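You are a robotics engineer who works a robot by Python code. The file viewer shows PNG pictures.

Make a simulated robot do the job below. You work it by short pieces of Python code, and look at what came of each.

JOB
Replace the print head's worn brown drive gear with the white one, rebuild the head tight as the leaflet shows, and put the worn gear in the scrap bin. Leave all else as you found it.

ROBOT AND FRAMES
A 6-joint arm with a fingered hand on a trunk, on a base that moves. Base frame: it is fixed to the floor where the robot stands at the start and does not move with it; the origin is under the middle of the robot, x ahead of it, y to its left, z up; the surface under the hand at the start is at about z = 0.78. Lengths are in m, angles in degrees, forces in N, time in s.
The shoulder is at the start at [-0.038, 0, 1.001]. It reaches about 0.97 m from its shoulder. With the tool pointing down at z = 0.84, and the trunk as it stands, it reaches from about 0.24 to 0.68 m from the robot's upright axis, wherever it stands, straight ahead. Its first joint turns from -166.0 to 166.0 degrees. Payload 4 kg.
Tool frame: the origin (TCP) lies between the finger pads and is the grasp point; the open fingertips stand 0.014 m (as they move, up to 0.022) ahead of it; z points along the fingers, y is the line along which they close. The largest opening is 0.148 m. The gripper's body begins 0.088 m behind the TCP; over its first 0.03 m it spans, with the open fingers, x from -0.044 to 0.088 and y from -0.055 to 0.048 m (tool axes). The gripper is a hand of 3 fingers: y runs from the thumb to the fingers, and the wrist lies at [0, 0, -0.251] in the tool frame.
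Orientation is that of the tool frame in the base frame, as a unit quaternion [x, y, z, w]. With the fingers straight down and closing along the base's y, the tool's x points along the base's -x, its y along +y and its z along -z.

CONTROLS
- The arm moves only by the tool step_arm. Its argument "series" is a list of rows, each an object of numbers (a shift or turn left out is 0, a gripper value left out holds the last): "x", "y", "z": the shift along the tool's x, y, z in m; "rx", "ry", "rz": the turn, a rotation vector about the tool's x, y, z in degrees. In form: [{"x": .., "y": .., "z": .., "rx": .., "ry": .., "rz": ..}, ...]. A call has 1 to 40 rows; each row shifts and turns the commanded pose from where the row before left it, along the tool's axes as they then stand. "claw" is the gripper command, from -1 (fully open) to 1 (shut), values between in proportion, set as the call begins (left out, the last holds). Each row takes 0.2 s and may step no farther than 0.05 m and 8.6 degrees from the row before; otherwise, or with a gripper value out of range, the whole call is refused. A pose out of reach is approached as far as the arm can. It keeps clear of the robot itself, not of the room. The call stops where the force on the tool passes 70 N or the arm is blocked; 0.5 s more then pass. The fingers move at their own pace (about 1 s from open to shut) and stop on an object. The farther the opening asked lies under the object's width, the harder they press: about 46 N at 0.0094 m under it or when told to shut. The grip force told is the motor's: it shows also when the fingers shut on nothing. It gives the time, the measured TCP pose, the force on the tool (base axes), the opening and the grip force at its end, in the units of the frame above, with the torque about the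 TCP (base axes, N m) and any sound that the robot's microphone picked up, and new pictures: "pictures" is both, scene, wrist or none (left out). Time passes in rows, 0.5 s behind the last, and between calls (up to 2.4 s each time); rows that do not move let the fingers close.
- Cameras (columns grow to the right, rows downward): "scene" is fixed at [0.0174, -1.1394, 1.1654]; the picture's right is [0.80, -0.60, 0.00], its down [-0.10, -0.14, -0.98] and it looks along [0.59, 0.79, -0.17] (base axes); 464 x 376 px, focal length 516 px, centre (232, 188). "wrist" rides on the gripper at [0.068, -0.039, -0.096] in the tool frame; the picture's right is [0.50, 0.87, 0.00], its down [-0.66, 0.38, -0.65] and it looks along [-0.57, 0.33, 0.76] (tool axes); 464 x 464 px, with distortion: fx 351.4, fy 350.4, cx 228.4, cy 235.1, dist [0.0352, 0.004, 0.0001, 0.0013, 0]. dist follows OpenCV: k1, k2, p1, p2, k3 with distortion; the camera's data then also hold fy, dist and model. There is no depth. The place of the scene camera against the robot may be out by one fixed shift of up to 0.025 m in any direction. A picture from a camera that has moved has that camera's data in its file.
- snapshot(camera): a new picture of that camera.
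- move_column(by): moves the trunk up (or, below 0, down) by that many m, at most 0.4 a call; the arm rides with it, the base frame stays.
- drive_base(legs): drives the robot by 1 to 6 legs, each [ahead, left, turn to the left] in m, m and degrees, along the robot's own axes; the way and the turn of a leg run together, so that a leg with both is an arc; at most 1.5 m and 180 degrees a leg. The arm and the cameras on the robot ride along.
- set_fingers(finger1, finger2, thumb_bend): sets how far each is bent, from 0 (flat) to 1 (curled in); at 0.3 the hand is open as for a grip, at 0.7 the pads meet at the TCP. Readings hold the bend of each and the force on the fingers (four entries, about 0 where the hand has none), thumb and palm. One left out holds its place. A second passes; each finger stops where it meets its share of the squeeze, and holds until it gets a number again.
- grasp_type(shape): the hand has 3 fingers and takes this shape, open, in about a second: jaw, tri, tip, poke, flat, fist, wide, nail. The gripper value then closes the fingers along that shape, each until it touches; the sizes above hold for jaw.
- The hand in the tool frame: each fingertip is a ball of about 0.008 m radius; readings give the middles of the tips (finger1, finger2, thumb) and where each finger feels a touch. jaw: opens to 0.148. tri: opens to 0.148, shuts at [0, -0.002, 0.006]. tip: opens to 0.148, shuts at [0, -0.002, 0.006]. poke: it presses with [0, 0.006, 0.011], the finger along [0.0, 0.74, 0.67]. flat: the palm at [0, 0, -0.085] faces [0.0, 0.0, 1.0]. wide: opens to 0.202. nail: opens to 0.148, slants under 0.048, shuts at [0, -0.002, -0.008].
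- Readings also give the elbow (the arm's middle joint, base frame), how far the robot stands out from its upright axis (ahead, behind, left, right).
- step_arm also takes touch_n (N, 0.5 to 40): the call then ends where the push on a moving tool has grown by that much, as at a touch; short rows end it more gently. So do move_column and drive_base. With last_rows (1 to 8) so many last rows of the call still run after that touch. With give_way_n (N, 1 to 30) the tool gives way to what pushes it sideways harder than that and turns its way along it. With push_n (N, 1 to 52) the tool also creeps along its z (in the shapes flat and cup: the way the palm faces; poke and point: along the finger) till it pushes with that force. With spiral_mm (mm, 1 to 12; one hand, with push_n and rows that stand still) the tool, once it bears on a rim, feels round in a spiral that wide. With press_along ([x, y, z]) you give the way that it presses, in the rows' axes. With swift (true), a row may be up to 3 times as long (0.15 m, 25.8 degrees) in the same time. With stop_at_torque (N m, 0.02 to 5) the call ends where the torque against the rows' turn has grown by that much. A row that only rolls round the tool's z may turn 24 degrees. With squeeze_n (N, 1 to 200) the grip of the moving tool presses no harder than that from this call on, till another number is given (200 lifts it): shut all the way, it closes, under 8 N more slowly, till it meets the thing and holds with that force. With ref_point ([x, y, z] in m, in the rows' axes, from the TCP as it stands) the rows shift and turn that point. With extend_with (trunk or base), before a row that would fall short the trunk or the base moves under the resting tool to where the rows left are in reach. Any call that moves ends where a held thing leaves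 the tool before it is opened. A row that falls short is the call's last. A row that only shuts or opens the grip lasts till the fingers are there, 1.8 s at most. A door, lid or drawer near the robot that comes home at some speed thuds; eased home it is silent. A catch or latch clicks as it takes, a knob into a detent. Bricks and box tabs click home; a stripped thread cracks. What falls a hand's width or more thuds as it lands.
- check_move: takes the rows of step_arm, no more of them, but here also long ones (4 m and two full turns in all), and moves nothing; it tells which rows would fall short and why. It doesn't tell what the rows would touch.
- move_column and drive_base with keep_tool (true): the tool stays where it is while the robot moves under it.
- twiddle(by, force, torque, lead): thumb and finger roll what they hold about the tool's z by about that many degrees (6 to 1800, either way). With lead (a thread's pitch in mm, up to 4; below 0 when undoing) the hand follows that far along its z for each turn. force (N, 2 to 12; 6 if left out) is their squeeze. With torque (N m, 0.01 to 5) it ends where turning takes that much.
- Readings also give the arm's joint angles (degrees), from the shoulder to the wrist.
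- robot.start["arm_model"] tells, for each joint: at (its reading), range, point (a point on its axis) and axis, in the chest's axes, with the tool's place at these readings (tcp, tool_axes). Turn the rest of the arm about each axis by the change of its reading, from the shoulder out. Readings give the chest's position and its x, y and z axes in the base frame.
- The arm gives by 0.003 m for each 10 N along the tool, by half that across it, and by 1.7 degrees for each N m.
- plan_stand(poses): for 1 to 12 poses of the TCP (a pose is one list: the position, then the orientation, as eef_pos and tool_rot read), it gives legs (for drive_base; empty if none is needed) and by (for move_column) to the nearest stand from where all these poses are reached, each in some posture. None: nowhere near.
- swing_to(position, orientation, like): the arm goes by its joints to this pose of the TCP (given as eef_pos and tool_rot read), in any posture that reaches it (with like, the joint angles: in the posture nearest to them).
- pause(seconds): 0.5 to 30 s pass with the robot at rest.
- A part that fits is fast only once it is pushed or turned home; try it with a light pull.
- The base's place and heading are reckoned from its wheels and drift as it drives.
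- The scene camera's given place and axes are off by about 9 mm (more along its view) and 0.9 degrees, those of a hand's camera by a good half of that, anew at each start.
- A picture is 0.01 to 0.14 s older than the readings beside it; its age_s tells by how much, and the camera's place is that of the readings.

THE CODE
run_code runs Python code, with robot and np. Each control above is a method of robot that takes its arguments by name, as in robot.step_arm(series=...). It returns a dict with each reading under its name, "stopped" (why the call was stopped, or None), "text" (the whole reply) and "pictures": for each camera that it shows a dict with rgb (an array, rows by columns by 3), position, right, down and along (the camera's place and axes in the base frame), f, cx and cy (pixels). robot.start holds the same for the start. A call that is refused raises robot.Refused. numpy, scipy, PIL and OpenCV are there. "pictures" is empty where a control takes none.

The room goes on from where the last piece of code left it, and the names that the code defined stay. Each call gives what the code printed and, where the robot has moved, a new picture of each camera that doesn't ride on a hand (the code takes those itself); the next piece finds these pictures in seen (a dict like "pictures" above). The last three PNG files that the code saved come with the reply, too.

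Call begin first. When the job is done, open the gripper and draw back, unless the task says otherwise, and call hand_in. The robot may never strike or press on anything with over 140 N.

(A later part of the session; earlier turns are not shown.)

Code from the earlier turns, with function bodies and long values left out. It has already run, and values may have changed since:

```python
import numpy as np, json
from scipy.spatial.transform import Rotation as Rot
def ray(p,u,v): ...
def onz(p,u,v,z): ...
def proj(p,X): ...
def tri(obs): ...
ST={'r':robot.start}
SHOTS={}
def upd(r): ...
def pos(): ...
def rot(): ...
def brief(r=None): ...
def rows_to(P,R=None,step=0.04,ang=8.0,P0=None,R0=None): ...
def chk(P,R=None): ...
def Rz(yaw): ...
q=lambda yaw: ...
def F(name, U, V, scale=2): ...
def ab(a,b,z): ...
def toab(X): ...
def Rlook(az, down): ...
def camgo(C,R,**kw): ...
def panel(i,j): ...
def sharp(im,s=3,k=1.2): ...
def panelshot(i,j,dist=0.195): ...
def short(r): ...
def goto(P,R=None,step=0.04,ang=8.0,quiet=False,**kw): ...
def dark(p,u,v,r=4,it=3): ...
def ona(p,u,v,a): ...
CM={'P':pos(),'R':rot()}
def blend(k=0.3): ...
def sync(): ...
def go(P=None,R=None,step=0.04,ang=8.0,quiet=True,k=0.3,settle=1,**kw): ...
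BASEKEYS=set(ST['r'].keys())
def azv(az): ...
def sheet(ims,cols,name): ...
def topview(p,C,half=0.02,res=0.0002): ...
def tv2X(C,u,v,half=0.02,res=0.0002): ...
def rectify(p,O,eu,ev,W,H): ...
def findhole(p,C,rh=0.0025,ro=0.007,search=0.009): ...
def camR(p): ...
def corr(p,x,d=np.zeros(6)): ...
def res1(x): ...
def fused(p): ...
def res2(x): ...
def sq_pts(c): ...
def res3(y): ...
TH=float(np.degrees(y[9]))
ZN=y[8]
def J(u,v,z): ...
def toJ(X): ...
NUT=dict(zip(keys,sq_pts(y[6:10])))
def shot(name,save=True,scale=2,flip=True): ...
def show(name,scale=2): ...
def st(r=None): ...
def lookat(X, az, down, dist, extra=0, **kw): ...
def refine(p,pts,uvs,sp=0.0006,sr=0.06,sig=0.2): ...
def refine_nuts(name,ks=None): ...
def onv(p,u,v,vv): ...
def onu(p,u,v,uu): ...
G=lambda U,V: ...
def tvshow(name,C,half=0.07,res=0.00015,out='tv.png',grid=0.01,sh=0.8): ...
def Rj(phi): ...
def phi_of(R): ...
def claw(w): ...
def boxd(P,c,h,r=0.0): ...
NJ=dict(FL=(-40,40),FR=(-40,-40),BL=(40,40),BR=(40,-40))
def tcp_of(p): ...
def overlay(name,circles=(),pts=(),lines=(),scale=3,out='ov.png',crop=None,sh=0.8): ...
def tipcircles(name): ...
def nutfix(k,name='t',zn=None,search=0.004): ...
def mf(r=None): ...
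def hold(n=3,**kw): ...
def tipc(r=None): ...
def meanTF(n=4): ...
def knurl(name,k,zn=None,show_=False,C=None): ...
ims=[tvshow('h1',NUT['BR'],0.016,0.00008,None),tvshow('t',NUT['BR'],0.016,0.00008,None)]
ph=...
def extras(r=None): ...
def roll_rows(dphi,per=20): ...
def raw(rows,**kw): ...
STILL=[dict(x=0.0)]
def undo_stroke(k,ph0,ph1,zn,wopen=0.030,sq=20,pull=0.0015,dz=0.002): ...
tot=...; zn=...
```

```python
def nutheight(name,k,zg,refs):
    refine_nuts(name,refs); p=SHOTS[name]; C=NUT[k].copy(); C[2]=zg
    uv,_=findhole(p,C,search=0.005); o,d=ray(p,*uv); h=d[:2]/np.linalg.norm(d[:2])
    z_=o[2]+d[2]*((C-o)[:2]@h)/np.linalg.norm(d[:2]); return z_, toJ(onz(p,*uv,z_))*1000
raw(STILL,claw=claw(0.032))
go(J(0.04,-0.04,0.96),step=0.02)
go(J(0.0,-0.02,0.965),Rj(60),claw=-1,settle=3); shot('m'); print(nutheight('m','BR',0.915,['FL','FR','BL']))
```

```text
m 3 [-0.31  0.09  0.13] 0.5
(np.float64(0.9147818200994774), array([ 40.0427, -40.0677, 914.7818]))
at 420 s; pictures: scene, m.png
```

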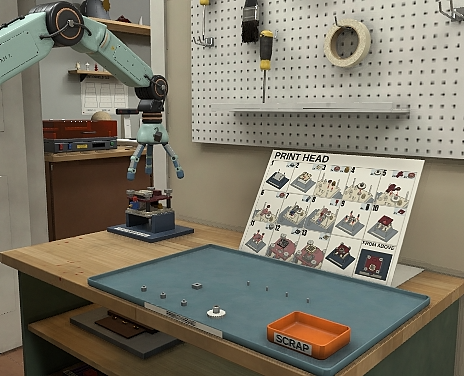

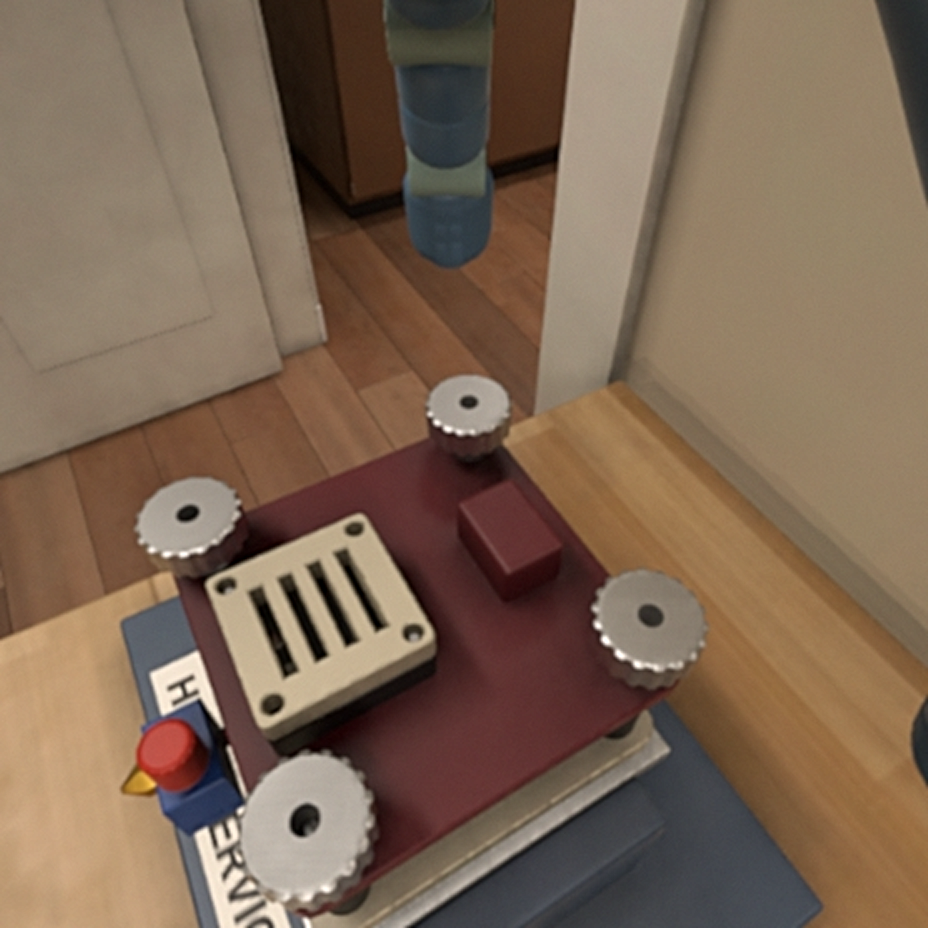

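```python
PITCH=0.0008
PH={'v':60.0}
def turn_to(phi,P=None,**kw):
    # roll in the direction given by the unwrapped angle
    cur=PH['v']; cur=cur+((phi_of(CM['R'])-cur+180)%360-180)
    d=phi-cur
    if abs(d)>1: raw(roll_rows(d,23),**kw); kw={}
    PH['v']=phi
    return go(P,Rj(phi),settle=1,**kw)
def long_undo(k,ph0,ph1,zn,sq=15,pull=0.002,dz=0.0025,wopen=0.030):
    c=np.array(NJ[k])/1000
    raw(STILL,claw=claw(wopen))
    go(J(c[0],c[1],max(zn+0.018,0.932)),settle=0,k=0.15)
    turn_to(ph0,J(c[0],c[1],max(zn+0.018,0.932)))
    go(J(c[0],c[1],zn+dz),step=0.008,settle=1)
    e=nutfix(k,zn=zn)
    raw(STILL,claw=1,squeeze_n=sq)
    rows=roll_rows(ph1-ph0,20); rows=[dict(w,z=PITCH*w['rz']/360) for w in rows]
    r=raw(rows+STILL*2); PH['v']=ph1; T=r['wrist_torque'][2]; F0=mf(r); op=r['opening']
    r=raw([dict(z=-pull)]+STILL*3); Fp=mf(r)[2]
    free=Fp>-1.0
    if not free: raw([dict(z=pull)])
    print(f"{k} e {None if e is None else (e*1000).round(1)} Tz {T:.2f} F {F0.round(1)} open {op} pull {Fp:.1f}")
    return free
go(J(0.04,-0.04,0.945),Rj(60),claw=claw(0.030))
free=long_undo('BR',-105,75,ZN+PITCH*tot/360); tot+=180
for i in range(3):
    if free: break
    free=long_undo('BR',-205,75,ZN+PITCH*tot/360); tot+=280
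print(tot,free); st(); shot('h1')
```

```text
BR e [-1.8 -0.4  2.7] Tz 0.01 F [ 0.1  0.1 -0.1] open 0.0212 pull -4.1
BR e [-0.2 -0.   3.8] Tz 0.03 F [-1.   0.6  0.2] open 0.022 pull 0.1
1710 True
t 441.8 J [ 40.3 -40.4 920.7] F [-0.4  0.3 -1. ] T [-0.02, 0.02, 0.0] open 0.0216 gf 15.0 ff [11.2, 14.2, 0.0, 0.1, 14.0, 0.0] j7 -130.8 {'mean force': [-1.0, 0.33, 0.13], 'touch': [[0.0085, 0.006, 0.0051], [-0.0119, 0.0052, 0.0056], [-0.0012, -0.0136, 0.0045]]}
at 442 s; pictures: scene, h1.png
```

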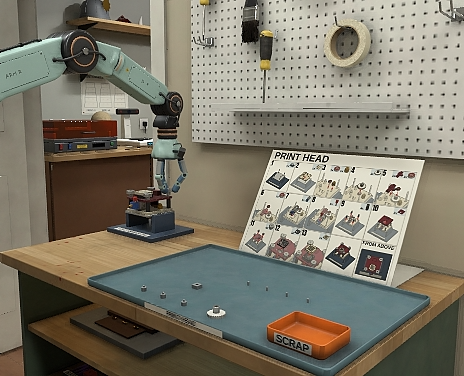

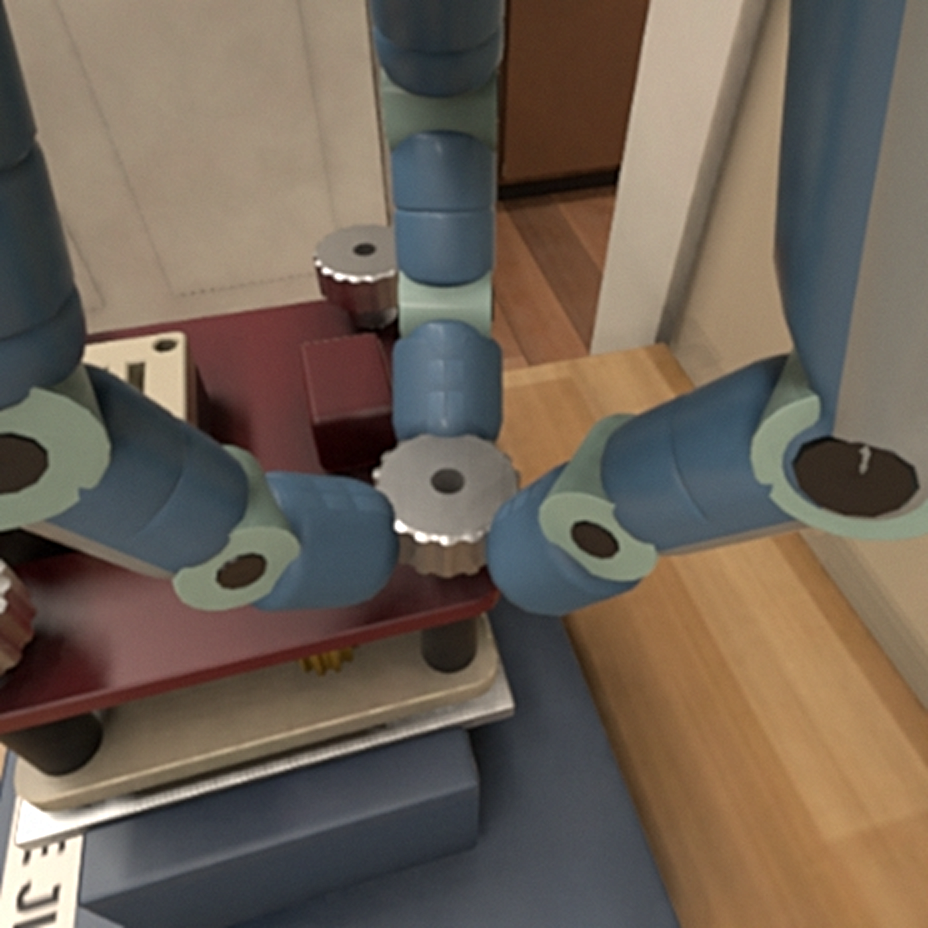

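```python
r=raw([dict(z=-0.003)]*5+STILL*2,touch_n=4); st()
go(J(0.04,-0.04,0.96),step=0.01); shot('h1'); st()
go(J(-0.05,-0.15,0.97),Rj(30)); go(J(-0.20,-0.30,0.90),Rj(-20),settle=2); PH['v']=-20; shot('t1'); st()
```

```text
t 443.7 J [ 40.2 -40.9 934.4] F [-0.   0.3 -1.2] T [0.0, 0.02, -0.01] open 0.0216 gf 14.7 ff [10.9, 13.8, 0.0, 0.0, 14.5, 0.0] j7 -130.7 {'mean force': [-0.11, 0.14, -0.62], 'touch': [[0.0086, 0.0045, 0.0049], [-0.0114, 0.005, 0.0048], [-0.0005, -0.0127, 0.0057]]}
t 444.8 J [ 40.7 -39.6 959.3] F [-0.2 -0.9  0.3] T [0.01, -0.03, -0.02] open 0.0216 gf 14.7 ff [11.0, 13.8, 0.0, 0.0, 14.5, 0.0] j7 -130.7 {'touch': [[0.0089, 0.0057, 0.0053], [-0.0117, 0.0058, 0.0052], [-0.0006, -0.0133, 0.0053]]}
t 448.5 J [-200.  -298.8  898.3] F [ 0.5 -0.4 -0.1] T [0.04, 0.01, 0.0] open 0.022 gf 14.9 ff [10.0, 14.3, 0.0, 0.0, 15.1, 0.1] j7 -69.9 {'mean force': [-0.18, -0.42, -0.75], 'touch': [[0.0088, 0.0052, 0.0053], [-0.0123, 0.005, 0.0048], [-0.0016, -0.0123, 0.0052]]}
at 449 s; pictures: scene, h1.png, t1.png
```

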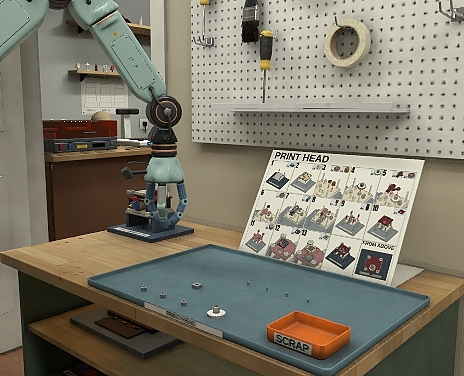

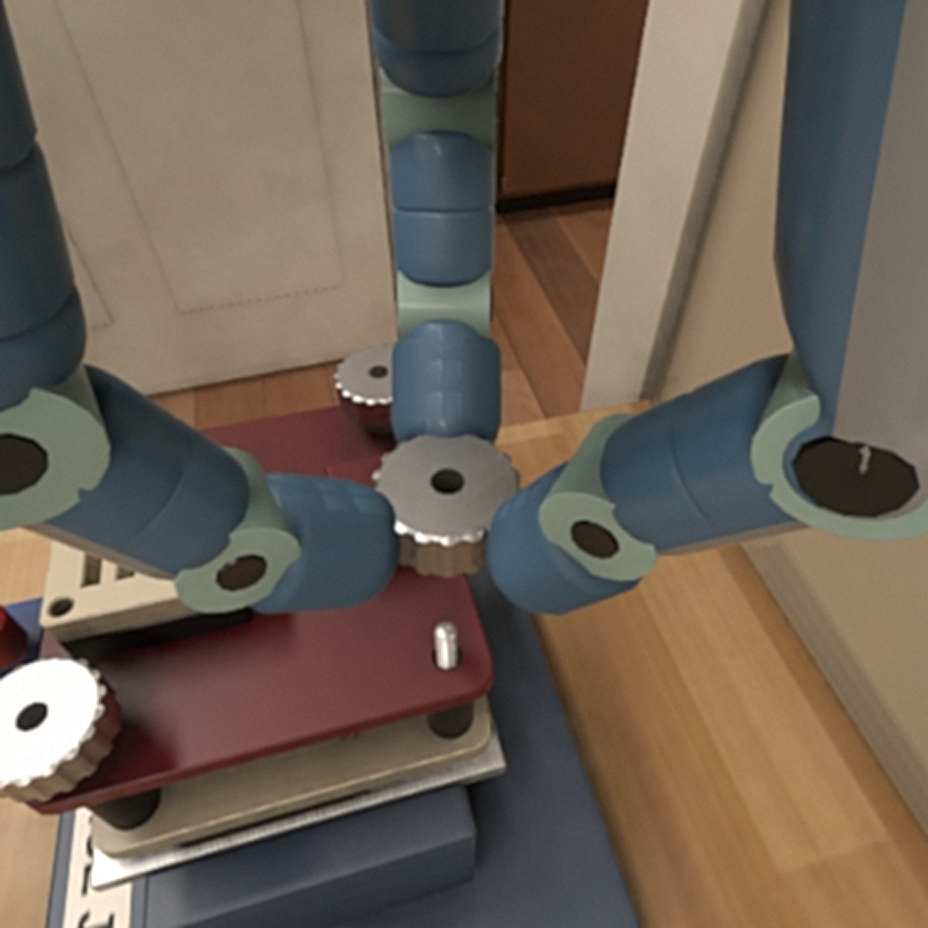

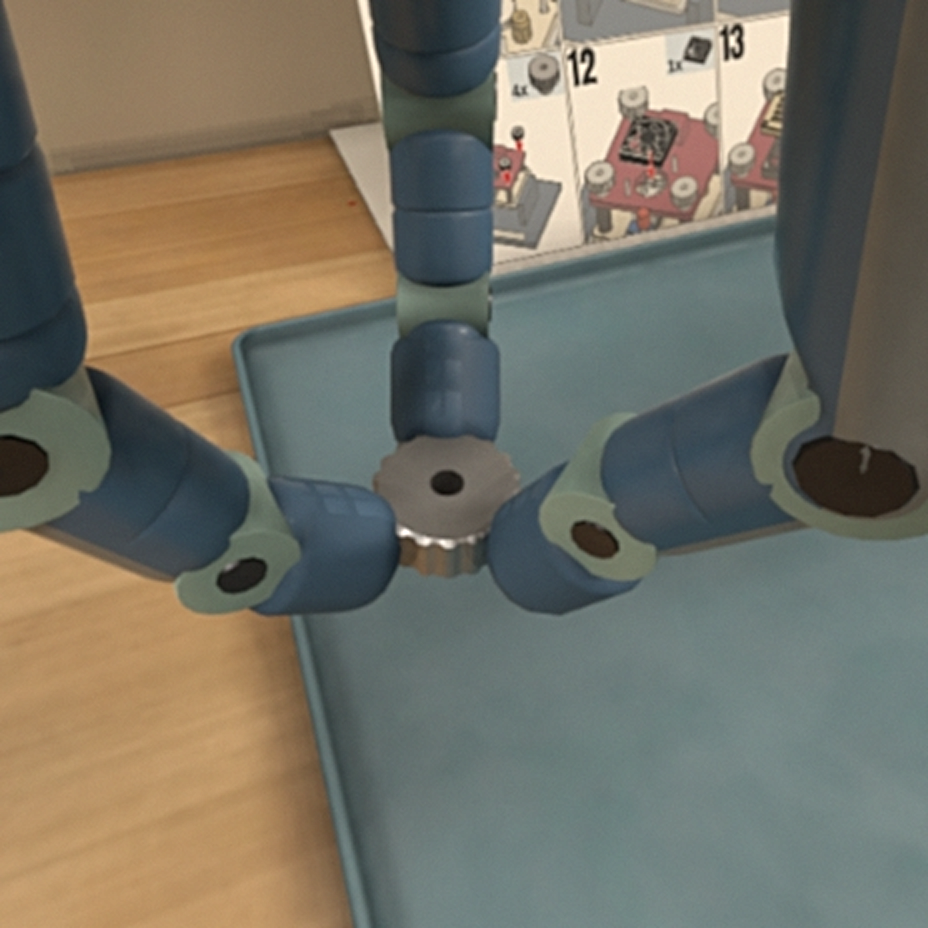

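```python
for uv in [(240,338),(360,920),(770,222)]: print(toJ(onz(*F('t1',*uv),0.79))*1000)
def touch_down(dist,tn=2.0,step=0.002,**kw):
    # go down till touch; keep the lateral estimate
    P0,R0=CM['P'].copy(),CM['R']; n=int(np.ceil(dist/step)); d=R0.inv().apply([0,0,-dist/n])
    r=upd(robot.step_arm(series=[dict(x=d[0],y=d[1],z=d[2])]*n,touch_n=tn,**kw))
    if r['stopped']: CM['P']=np.array([P0[0]*.7+.3*pos()[0],P0[1]*.7+.3*pos()[1],pos()[2]])
    else: CM['P']=P0-[0,0,dist]
    print('touch_down:',r['stopped'],extras(r)); st()
    return r
go(J(-0.20,-0.32,0.822),settle=2)
r=touch_down(0.025,tn=2.0,step=0.001); hold(3); st(); shot('t1')
```

```text
[  -9.1253 -267.0577  790.    ]
[-234.7536 -264.1869  790.    ]
[  -8.2568 -539.9853  790.    ]
touch_down: stopped in row 20: the force on the tool changed by as much as was asked; the commanded pose now lies on the row's line, as far along as the tool got {'stopped in row 20': "the force on the tool changed by as much as was asked; the commanded pose now lies on the row's line, as far along as the tool got"}
t 454.4 J [-201.4 -321.1  804.4] F [0.  0.5 0.9] T [0.0, -0.03, 0.0] open 0.0227 gf 14.7 ff [9.2, 14.9, 0.1, 0.1, 15.7, 0.1] j7 -73.7 {'touch': [[0.009, 0.005, 0.0057], [-0.0121, 0.0045, 0.0049], [-0.0012, -0.0131, 0.005]], 'stopped in row 20': "the force on the tool changed by as much as was asked; the commanded pose now lies on the row's line, as far along as the tool got"}
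t 455.5 J [-201.4 -321.1  804.4] F [-0.7 -0.5  1. ] T [0.03, 0.0, 0.0] open 0.0227 gf 15.6 ff [9.3, 15.0, 0.0, 0.1, 15.6, 0.0] j7 -73.7 {'mean force': [0.22, 0.32, 1.05], 'touch': [[0.0091, 0.0049, 0.0045], [-0.0123, 0.0054, 0.0052], [-0.001, -0.0138, 0.0053]]}
at 455 s; pictures: scene, t1.png
```

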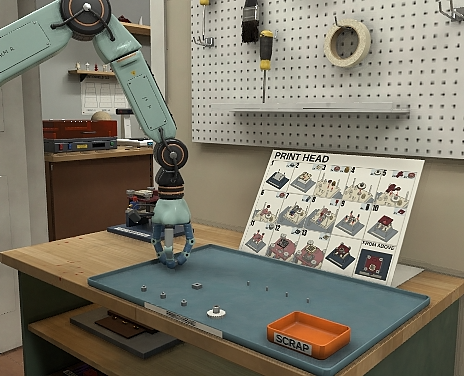

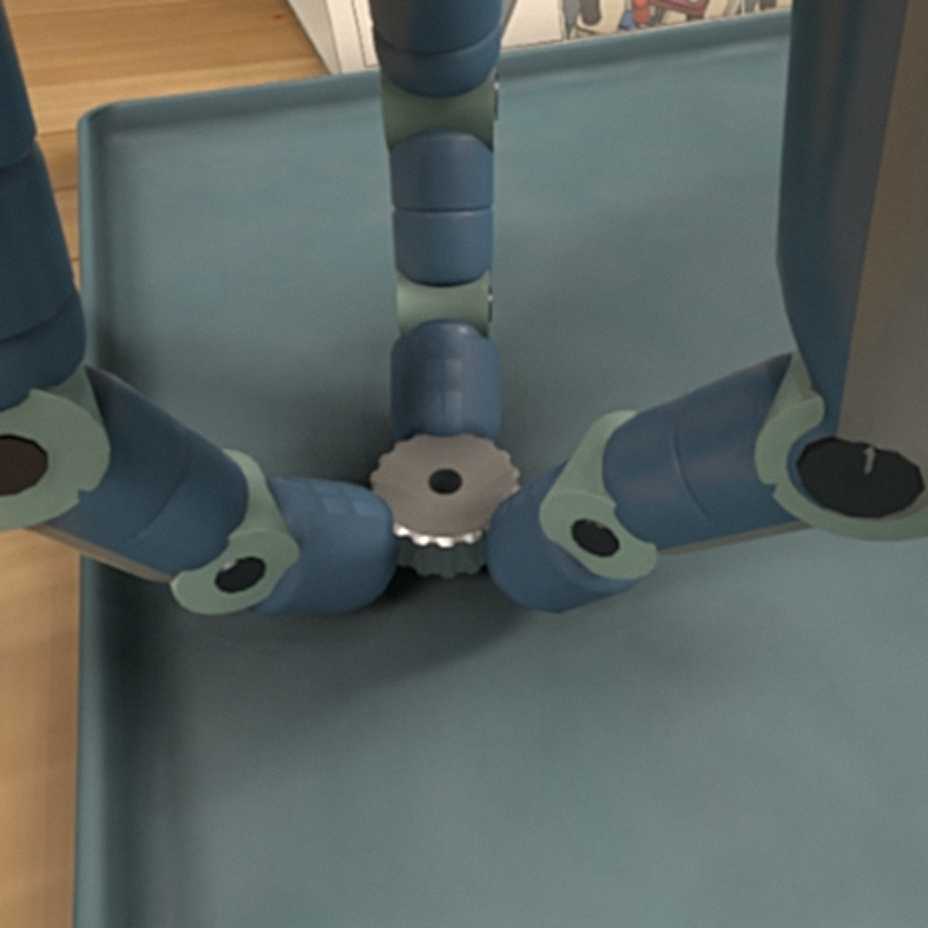

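```python
def extras(r=None):
    r=r or ST['r']; return {k:v for k,v in r.items() if k not in BASEKEYS and k not in('touch','mean force') and not k.startswith('stopped in')}
def st(r=None):
    r=r or ST['r']
    print('t',r['time'],'J',(toJ(r['eef_pos'])*1000).round(1),'F',mf(r).round(1),'T',r['wrist_torque'],'open',r['opening'],'gf',r['grasp_force'],'ff',r['finger forces'],'j7',r['joint angles'][-1],extras(r) or '')
def touch_down(dist,tn=2.0,step=0.002,**kw):
    P0,R0=CM['P'].copy(),CM['R']; n=int(np.ceil(dist/step-1e-9)); d=R0.inv().apply([0,0,-dist/n])
    r=upd(robot.step_arm(series=[dict(x=d[0],y=d[1],z=d[2])]*n,touch_n=tn,**kw))
    if r['stopped']: CM['P']=np.array([P0[0],P0[1],pos()[2]])
    else: CM['P']=P0-[0,0,dist]
    print('touch_down:',(r['stopped'] or 'no touch')[:50],end=' '); st()
    return r
raw(STILL*2,claw=claw(0.034),squeeze_n=15); 
go(CM['P']+[0,0,0.03],step=0.01,k=0.1); shot('t1',save=False)
uv,_=findhole(SHOTS['t1'],J(-0.2,-0.32,0.801)); PARK={'n1':onz(SHOTS['t1'],*uv,0.801)}; print(toJ(PARK['n1']))
go(J(-0.30,-0.42,0.90),Rj(-90),claw=-1,settle=2); PH['v']=-90; shot('tr1')
go(J(-0.33,-0.50,0.87),Rj(0),settle=2); PH['v']=0; shot('tr2')
go(J(-0.30,-0.52,0.87),Rj(-150),settle=2); PH['v']=-150; shot('tr3'); st()
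```

```text
[-0.1985 -0.3224  0.801 ]
t 467.6 J [-301.2 -520.8  871. ] F [-0.1  0.1 -0.1] T [0.02, 0.0, 0.01] open 0.1474 gf 0.0 ff [0.0, 0.0, 0.0, 0.0, 0.0, 0.0] j7 32.5
at 468 s; pictures: scene, tr1.png, tr2.png, tr3.png
```

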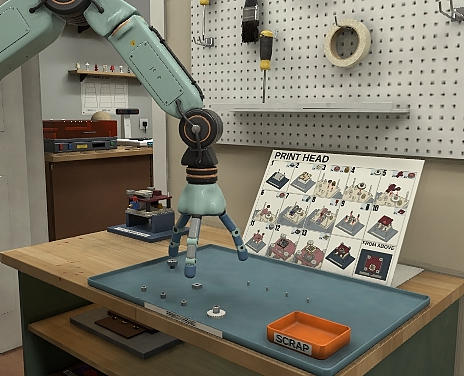

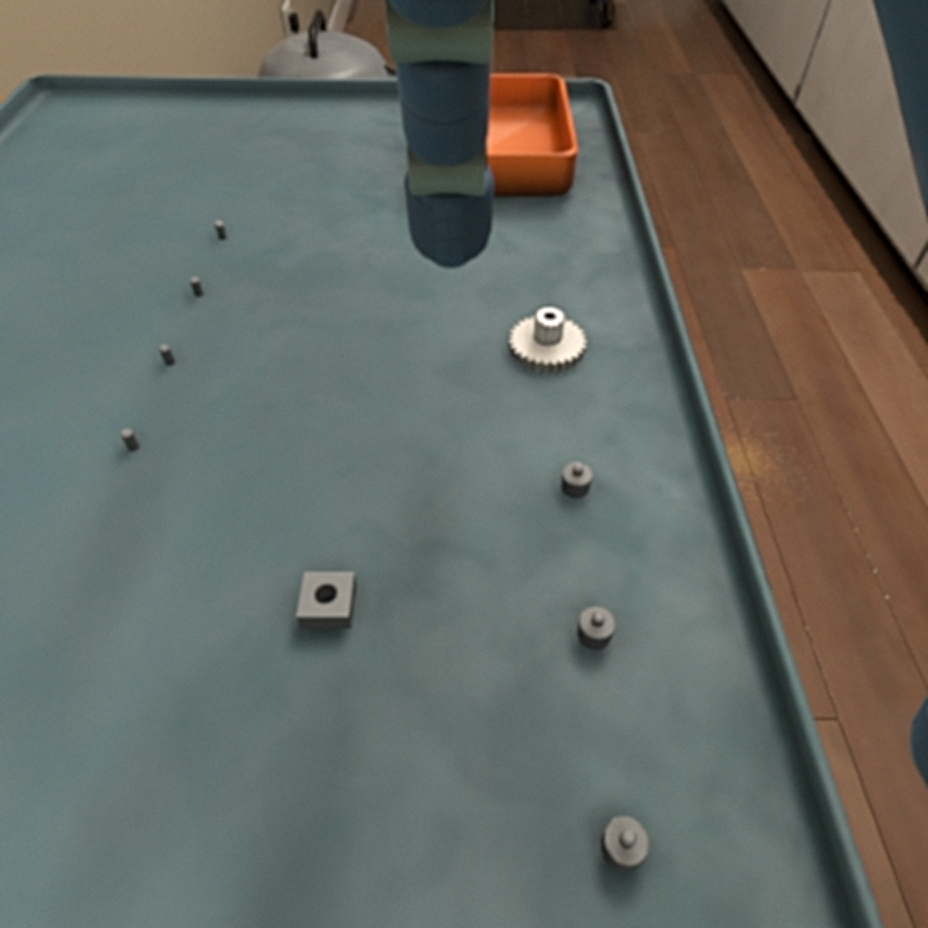

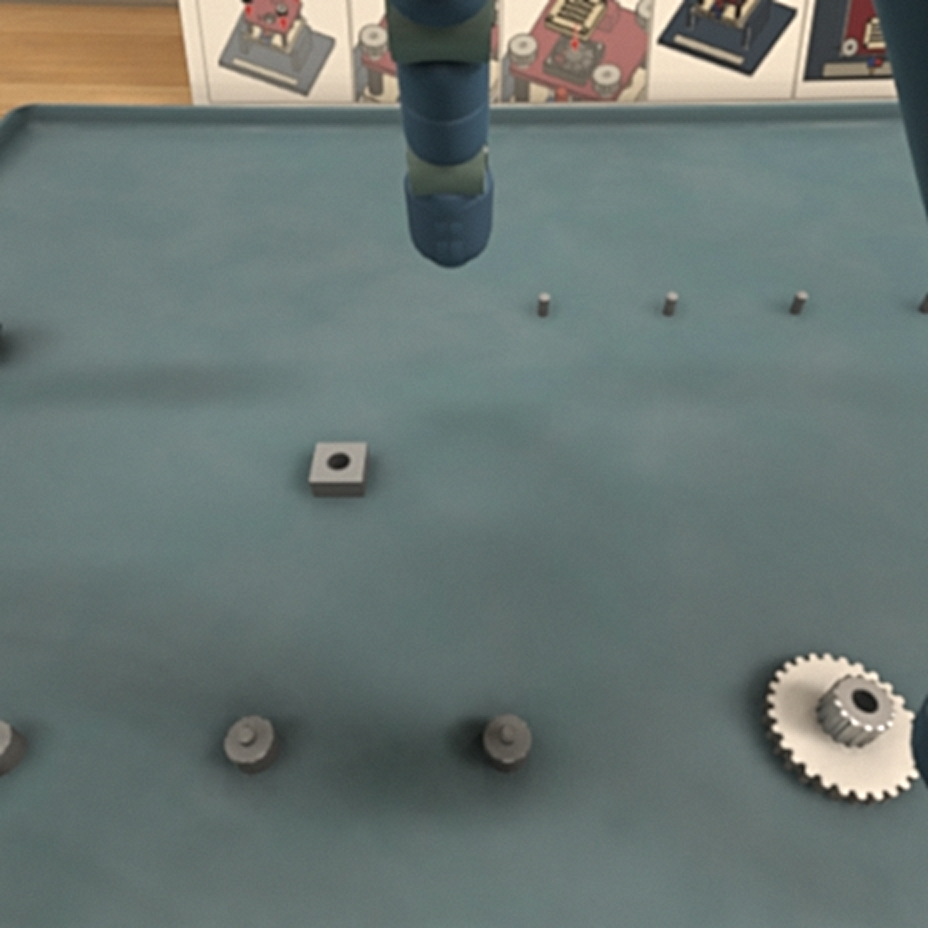

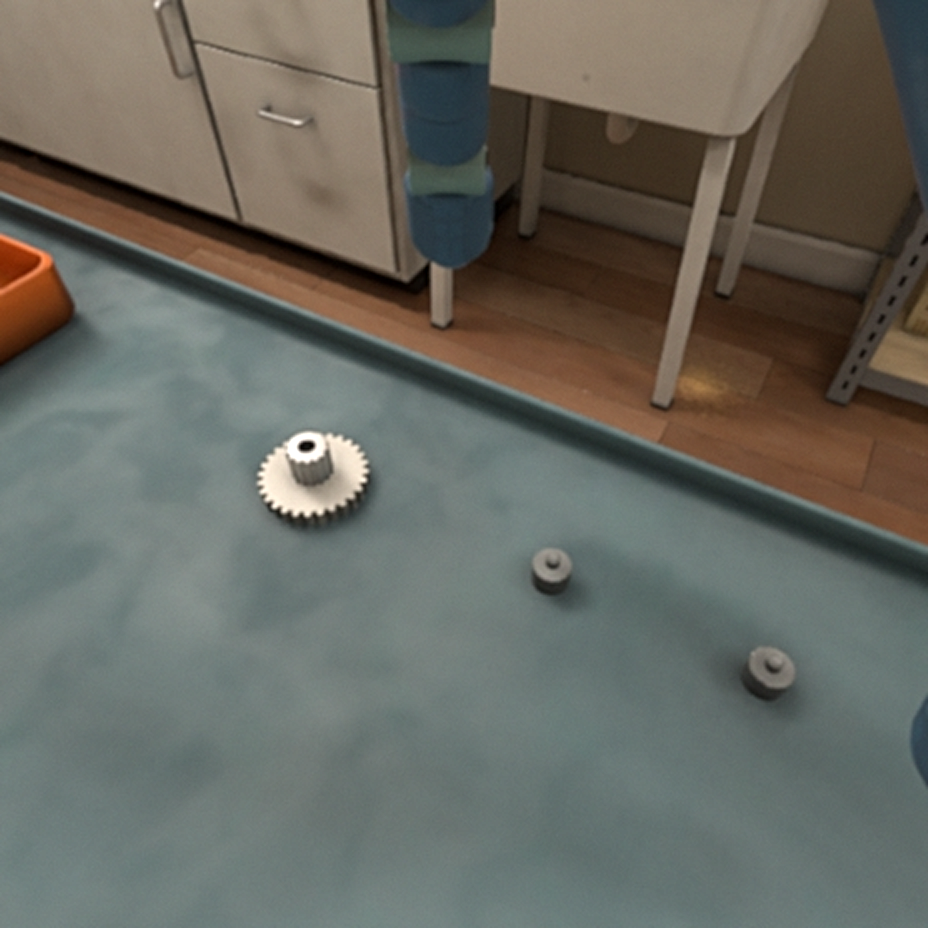

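```python
for n,o in dict(gear=[('tr1',550,316),('tr2',865,701),('tr3',306,446)],ped3=[('tr1',577,469),('tr2',507,733),('tr3',553,558)],ped2=[('tr1',598,618),('tr2',245,734),('tr3',774,661)],sq=[('tr1',325,593),('tr2',338,461)],p1=[('tr1',127,433),('tr2',544,298)]).items():
    X,e=tri([F(*a_) for a_ in o]); print(n,(toJ(X)*1000).round(1),e); PARK[n]=X
print(toJ(onz(*F('tr1',628,837),PARK['ped2'][2])))
go(J(-0.36,-0.50,0.90),Rj(-60),settle=0); go(J(-0.42,-0.50,0.90),Rj(0),settle=0); PH['v']=0
lookat(J(-0.385,-0.50,0.785),TH,42,0.27,settle=2); st(); print(ST['r']['joint angles']); shot('lab')
```

```text
gear [-338.4 -592.2  802.6] [array([0. , 0.1]), array([-1.6,  0.4]), array([-1. , -0.7])]
ped3 [-343.5 -512.8  795.1] [array([-0.7,  0.3]), array([-0.7,  0.5]), array([-0.5, -1.1])]
ped2 [-343.7 -453.3  794.9] [array([-0.5,  0.4]), array([-0.7,  0.1]), array([-0.8, -1. ])]
sq [-258.9 -462.8  792.2] [array([-0.5, -0.5]), array([-0.4,  0.6])]
p1 [-174.7 -532.3  792. ] [array([-0.5, -0.7]), array([-0.4,  0.8])]
[-0.3434 -0.3935  0.7949]
t 473.4 J [-500.8 -495.3  888. ] F [ 0.1 -0.2 -0.4] T [-0.02, 0.01, 0.01] open 0.1474 gf 0.2 ff [0.0, 0.0, 0.1, 0.1, 0.0, 0.1] j7 -163.5 
[75.8, 33.0, 0.0, 121.3, 30.5, 25.5, -163.5]
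at 473 s; pictures: scene, lab.png
```

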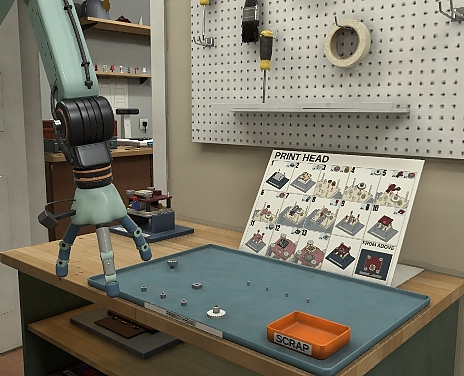

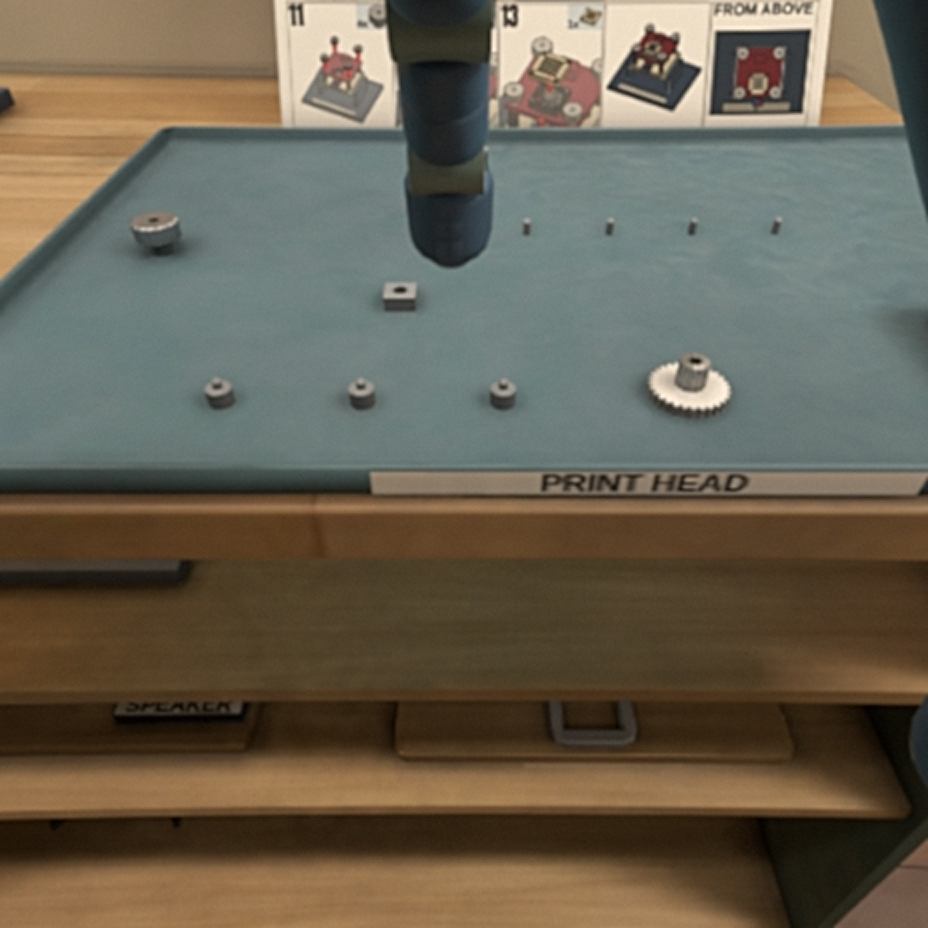

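```python
go(J(-0.36,-0.45,0.93),Rj(-20),settle=0); go(J(-0.10,-0.12,0.97),Rj(-70),settle=0,claw=claw(0.030)); go(J(0.04,0.04,0.95),Rj(-70)); PH['v']=-70
go(J(0.04,0.04,0.930)); print(nutfix('BL')*1000)
go(J(0.04,0.04,ZN+0.0025),step=0.004,touch_n=4,settle=2); e=nutfix('BL'); print(e*1000); st()
print('bias',meanTF(6))
raw(STILL*2,claw=1,squeeze_n=20); st(); print(meanTF(6))
ph=-70
for d in (2,2,2,4,5,5,10,10,10,10,15,15,15,15):
    ph+=d; raw(roll_rows(d,5)); T,Fm=meanTF(5); print(ph+70,T.round(3),Fm.round(1))
PH['v']=ph; tot=ph+70
```

```text
[ 0.6419 -0.0066 17.7187]
[ 0.8316 -0.0447  2.4761]
t 481.1 J [ 40.6  40.  914.7] F [-0.   0.4  0. ] T [-0.02, -0.01, 0.0] open 0.031 gf 0.1 ff [0.0, 0.1, 0.0, 0.0, 0.1, 0.0] j7 21.6 
bias (array([-0.0095, -0.0134, -0.005 ]), array([0.1169, 0.0968, 0.16  ]))
t 485.7 J [ 40.3  39.8 914.2] F [ 0.1 -0.2 -0. ] T [-0.01, 0.02, -0.02] open 0.0212 gf 13.8 ff [15.7, 14.9, 0.0, 0.1, 16.1, 0.0] j7 21.5 
(array([ 0.0093,  0.0202, -0.015 ]), array([-0.2806, -0.9598,  0.0233]))
2 [ 0.009  0.006 -0.08 ] [-0.7 -0.6  0.1]
4 [ 0.015 -0.017 -0.146] [-1. -0. -0.]
6 [ 0.004 -0.003 -0.17 ] [-1.3 -0.3  0.1]
10 [ 0.018 -0.012 -0.158] [-1.1 -0.7 -0.1]
15 [ 0.024 -0.013 -0.146] [-1.2 -0.1 -0.2]
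20 [-0.003 -0.032 -0.148] [-1.2 -0.2 -0.3]
30 [ 0.021 -0.037 -0.124] [-1.6 -0.5 -0.6]
40 [ 0.016  0.007 -0.108] [-1.2 -0.3 -0.4]
50 [ 0.023 -0.017 -0.1  ] [-1.6 -0.3 -0.5]
60 [ 0.02  -0.002 -0.094] [-1.7 -0.2 -0.6]
75 [ 0.031 -0.01  -0.076] [-1.5 -0.  -0.4]
90 [ 0.034 -0.003 -0.082] [-1.2  0.5 -0.3]
105 [ 0.021  0.004 -0.084] [ 0.7  1.6 -0. ]
120 [ 0.024  0.028 -0.046] [-2.4  1.3 -0.4]
at 538 s; pictures: scene
```

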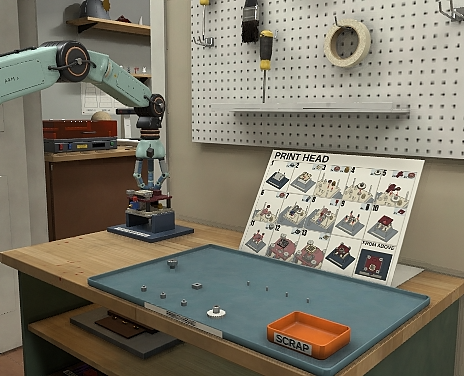

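```python
free=False
while not free and tot<2300:
    if tot<1200: free=long_undo('BL',-185,95,ZN+PITCH*tot/360); tot+=280
    else: free=long_undo('BL',-170,-50,ZN+PITCH*tot/360); tot+=120
print(tot,free); st()
def park_nut(k,key,u,v):
    c=np.array(NJ[k])/1000
    r=raw([dict(z=-0.003)]*5+STILL*2,touch_n=4); st()
    if r['stopped']: raise RuntimeError('nut not free')
    go(J(c[0],c[1],0.965),step=0.01); turn_to(-20); shot('h1')
    go(J(-0.08,-0.18,0.965),settle=0); go(J(u,v,0.86),settle=0); go(J(u,v,0.812),step=0.02)
    r=touch_down(0.016,tn=2.0,step=0.001)
    if not r['stopped']: raise RuntimeError('no touch')
    raw(STILL*2,claw=claw(0.034),squeeze_n=15); go(CM['P']+[0,0,0.03],step=0.01,k=0.1); p=shot('t1')
    uv,_=findhole(p,J(u,v,0.801)); PARK[key]=onz(p,*uv,0.801); print(toJ(PARK[key]))
    go(J(u,v,0.90),settle=0)
if free: park_nut('BL','n2',-0.20,-0.38)
```

```text
BL e [-0.3  0.   2.2] Tz -0.02 F [-4.4 -2.4  0.6] open 0.0204 pull -1.6
BL e [-0.6  0.3  0.7] Tz -0.01 F [-0.3  0.3  0.3] open 0.0198 pull -2.0
BL e [-0.3 -0.1  3. ] Tz -0.04 F [1.1 1.1 0.2] open 0.0195 pull -2.8
BL e [-1.2 -0.3  1.6] Tz -0.03 F [-3.4  1.1 -0. ] open 0.0209 pull -3.1
BL e [-0.6 -0.5  2. ] Tz -0.04 F [-1.1  1.  -0.1] open 0.021 pull -4.1
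BL e [-0.8 -0.   3.3] Tz 0.03 F [ 1.  -1.3  0.6] open 0.0185 pull -0.8
1480 True
t 608.5 J [ 41.1  38.9 919.5] F [ 0.5 -2.9 -0.8] T [-0.04, 0.0, 0.0] open 0.0185 gf 14.4 ff [14.0, 11.9, 0.1, 0.0, 14.4, 0.0] j7 1.3 
t 610.1 J [ 39.6  40.5 932.1] F [ 0.  -0.2 -0.6] T [-0.01, 0.03, -0.02] open 0.0185 gf 15.1 ff [14.4, 10.9, 0.0, 0.0, 14.7, 0.0] j7 1.3 
touch_down: stopped in row 10: the force on the tool changed b t 620.0 J [-199.7 -379.8  805.4] F [-0.1 -0.5  0.5] T [-0.01, 0.0, -0.01] open 0.0191 gf 15.2 ff [14.7, 9.0, 0.0, 0.0, 14.6, 0.1] j7 -78.7 
[-0.2    -0.3808  0.801 ]
at 623 s; pictures: scene, h1.png, t1.png
```

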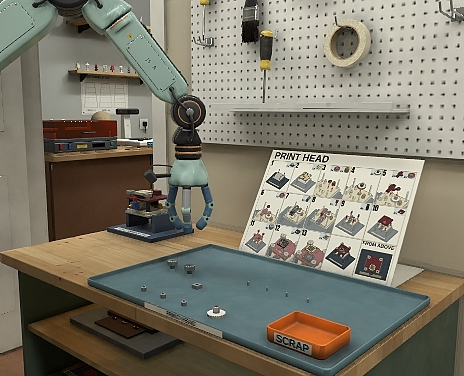

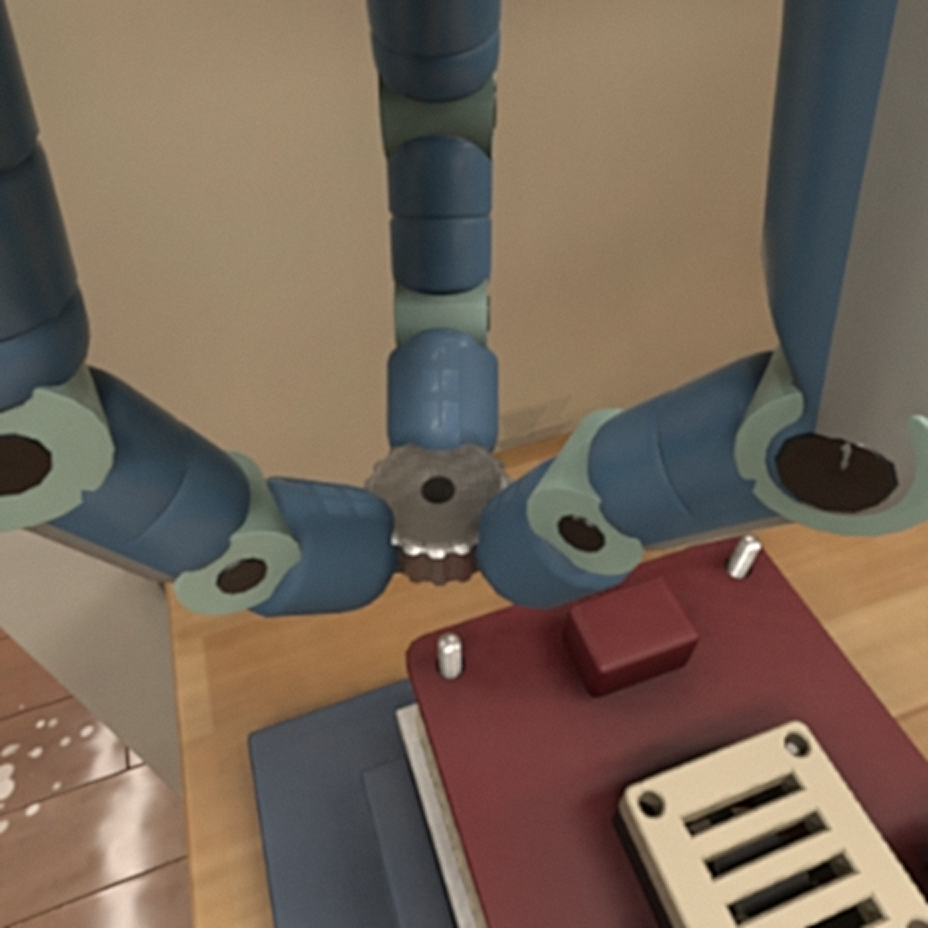

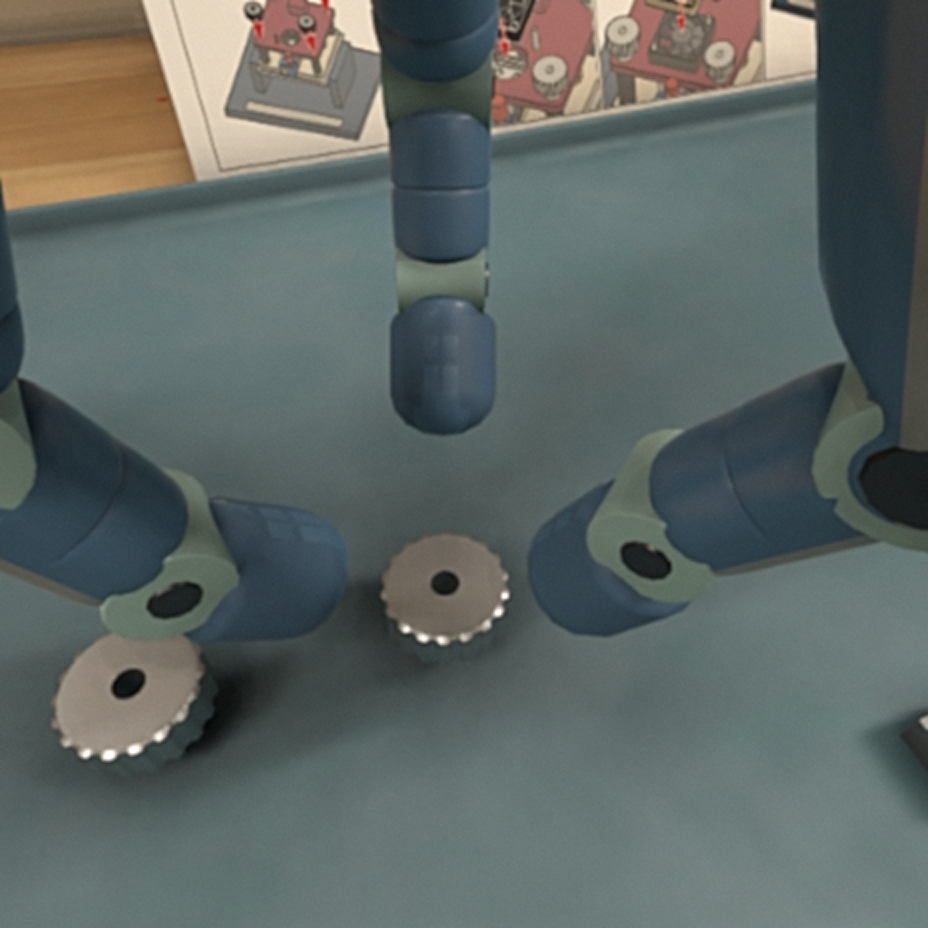

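```python
go(J(-0.10,-0.15,0.96),Rj(15),settle=0,claw=claw(0.028)); PH['v']=15
go(J(-0.04,-0.04,0.95)); go(J(-0.04,-0.04,0.930)); print(nutfix('FR')*1000)
go(J(-0.04,-0.04,ZN+0.0025),step=0.004,touch_n=3,settle=2); e=nutfix('FR'); print(e*1000); st()
go(R=Rj(3),k=0,ang=3,settle=2); st(); print(ST['r'].get('touch')); shot('h1')
go(R=Rj(27),k=0,ang=3,settle=2); st(); print(ST['r'].get('touch')); shot('h2')
```

```text
[-0.0965  0.2624 17.4582]
[0.3079 0.11   2.2176]
t 628.7 J [-40.2 -39.4 913.8] F [-0.2  0.1 -0.3] T [-0.01, 0.01, 0.01] open 0.0271 gf 0.1 ff [0.0, 0.1, 0.1, 0.0, 0.0, 0.0] j7 -70.2 
t 630.2 J [-39.1 -39.4 914.9] F [-0.4  0.   0.1] T [0.02, 0.0, 0.01] open 0.0271 gf 0.0 ff [0.0, 0.0, 0.0, 0.0, 0.1, 0.0] j7 -58.1 
None
t 632.6 J [-39.2 -39.6 915.4] F [ 0.1 -0.4  0.3] T [-0.01, 0.02, -0.06] open 0.0271 gf 0.0 ff [0.0, 1.0, 0.0, 0.1, 0.0, 0.0] j7 -82.1 
[None, [-0.0254, 0.0205, 0.0026], None]
at 633 s; pictures: scene, h1.png, h2.png
```

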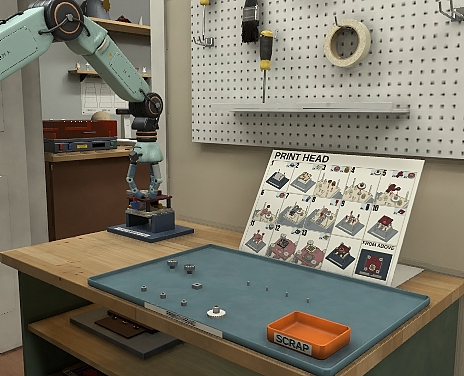

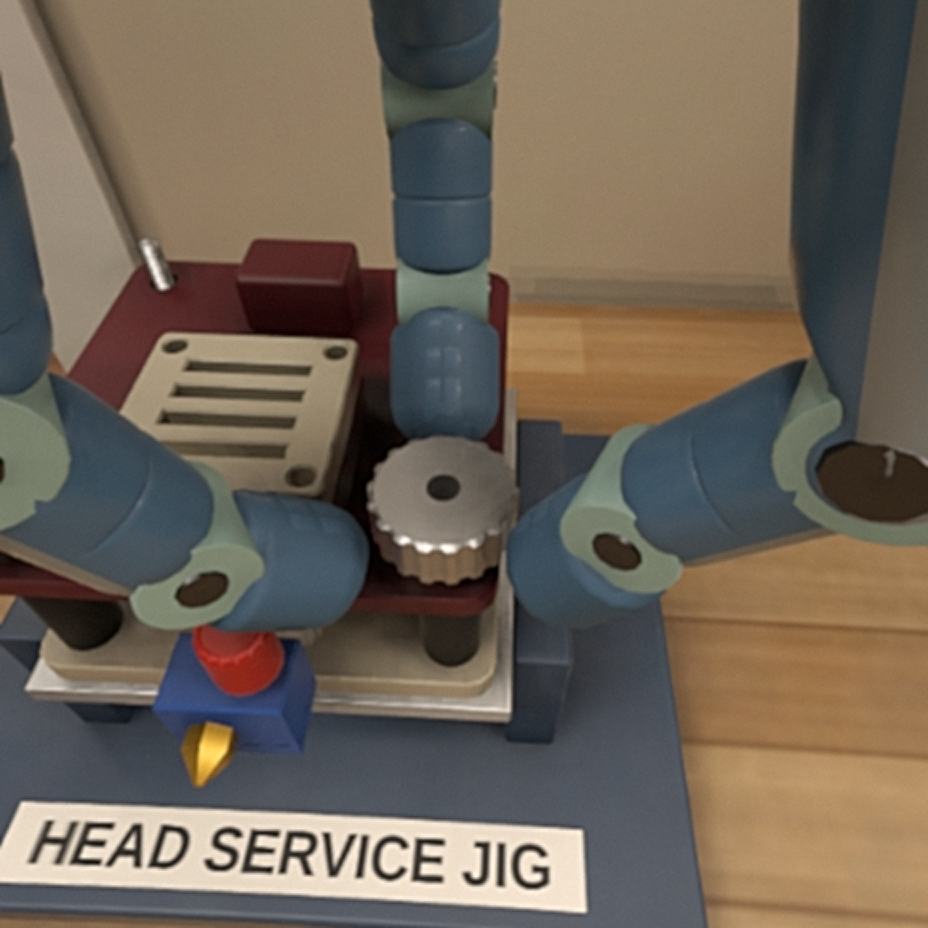

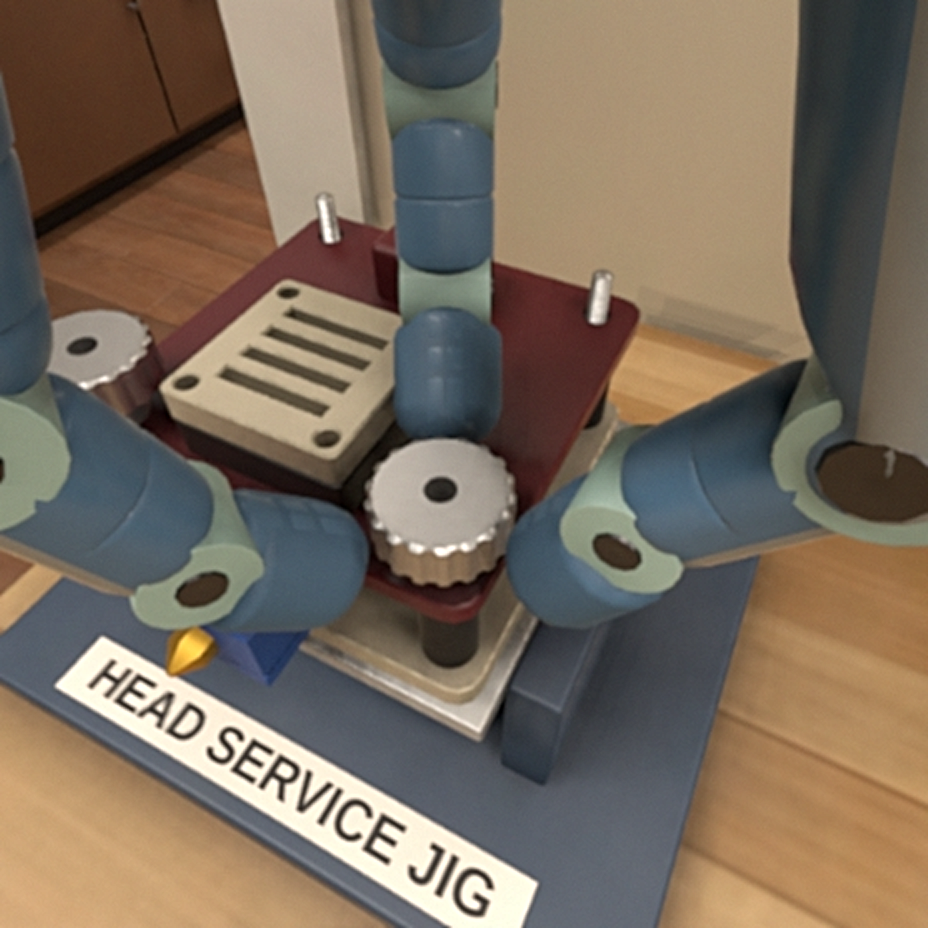

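```python
def short_strokes(k,n,ph0,ph1,tot,sq=15,slow=False,wopen=0.027,dz=0.003,verbose=False):
    c=np.array(NJ[k])/1000; log=[]
    for i in range(n):
        zn=ZN+PITCH*tot/360
        rows=STILL+rows_to(J(c[0],c[1],zn+dz),Rj(ph0),0.01,8.0,CM['P'],CM['R'])
        r=raw(rows,claw=claw(wopen)); blend(0.15)
        if r['stopped'] or short(r): raise RuntimeError('stop')
        f_open=max(r['finger forces'])
        r=raw(STILL*(4 if slow else 2)+roll_rows(ph1-ph0,7 if slow else 11),claw=1,squeeze_n=sq)
        if r['stopped'] or short(r): raise RuntimeError('stop')
        tot+=ph1-ph0; PH['v']=ph1
        log.append((round(f_open,1),r['wrist_torque'][2],round(float(np.linalg.norm(r['ft_force'])),1)))
        if f_open>4 or log[-1][2]>12: print('check!',log[-1]); break
    print(log); return tot
go(R=Rj(12),k=0)
tot=short_strokes('FR',10,2,22,0,sq=25,slow=True); st(); shot('h1')
```

```text
!! {'heard': 'pop'}
check! (6.1, -0.06, 2.9)
[(0.1, -0.12, 0.6), (0.1, -0.09, 0.9), (1.8, -0.06, 1.0), (2.8, -0.14, 4.2), (3.1, -0.1, 2.6), (6.1, -0.06, 2.9)]
t 658.1 J [-38.5 -39.8 915.3] F [ 1.7 -2.3 -0.4] T [0.05, 0.05, -0.06] open 0.0247 gf 25.3 ff [23.5, 20.4, 0.0, 0.0, 18.3, 0.1] j7 -76.5
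at 658 s; pictures: scene, h1.png
```

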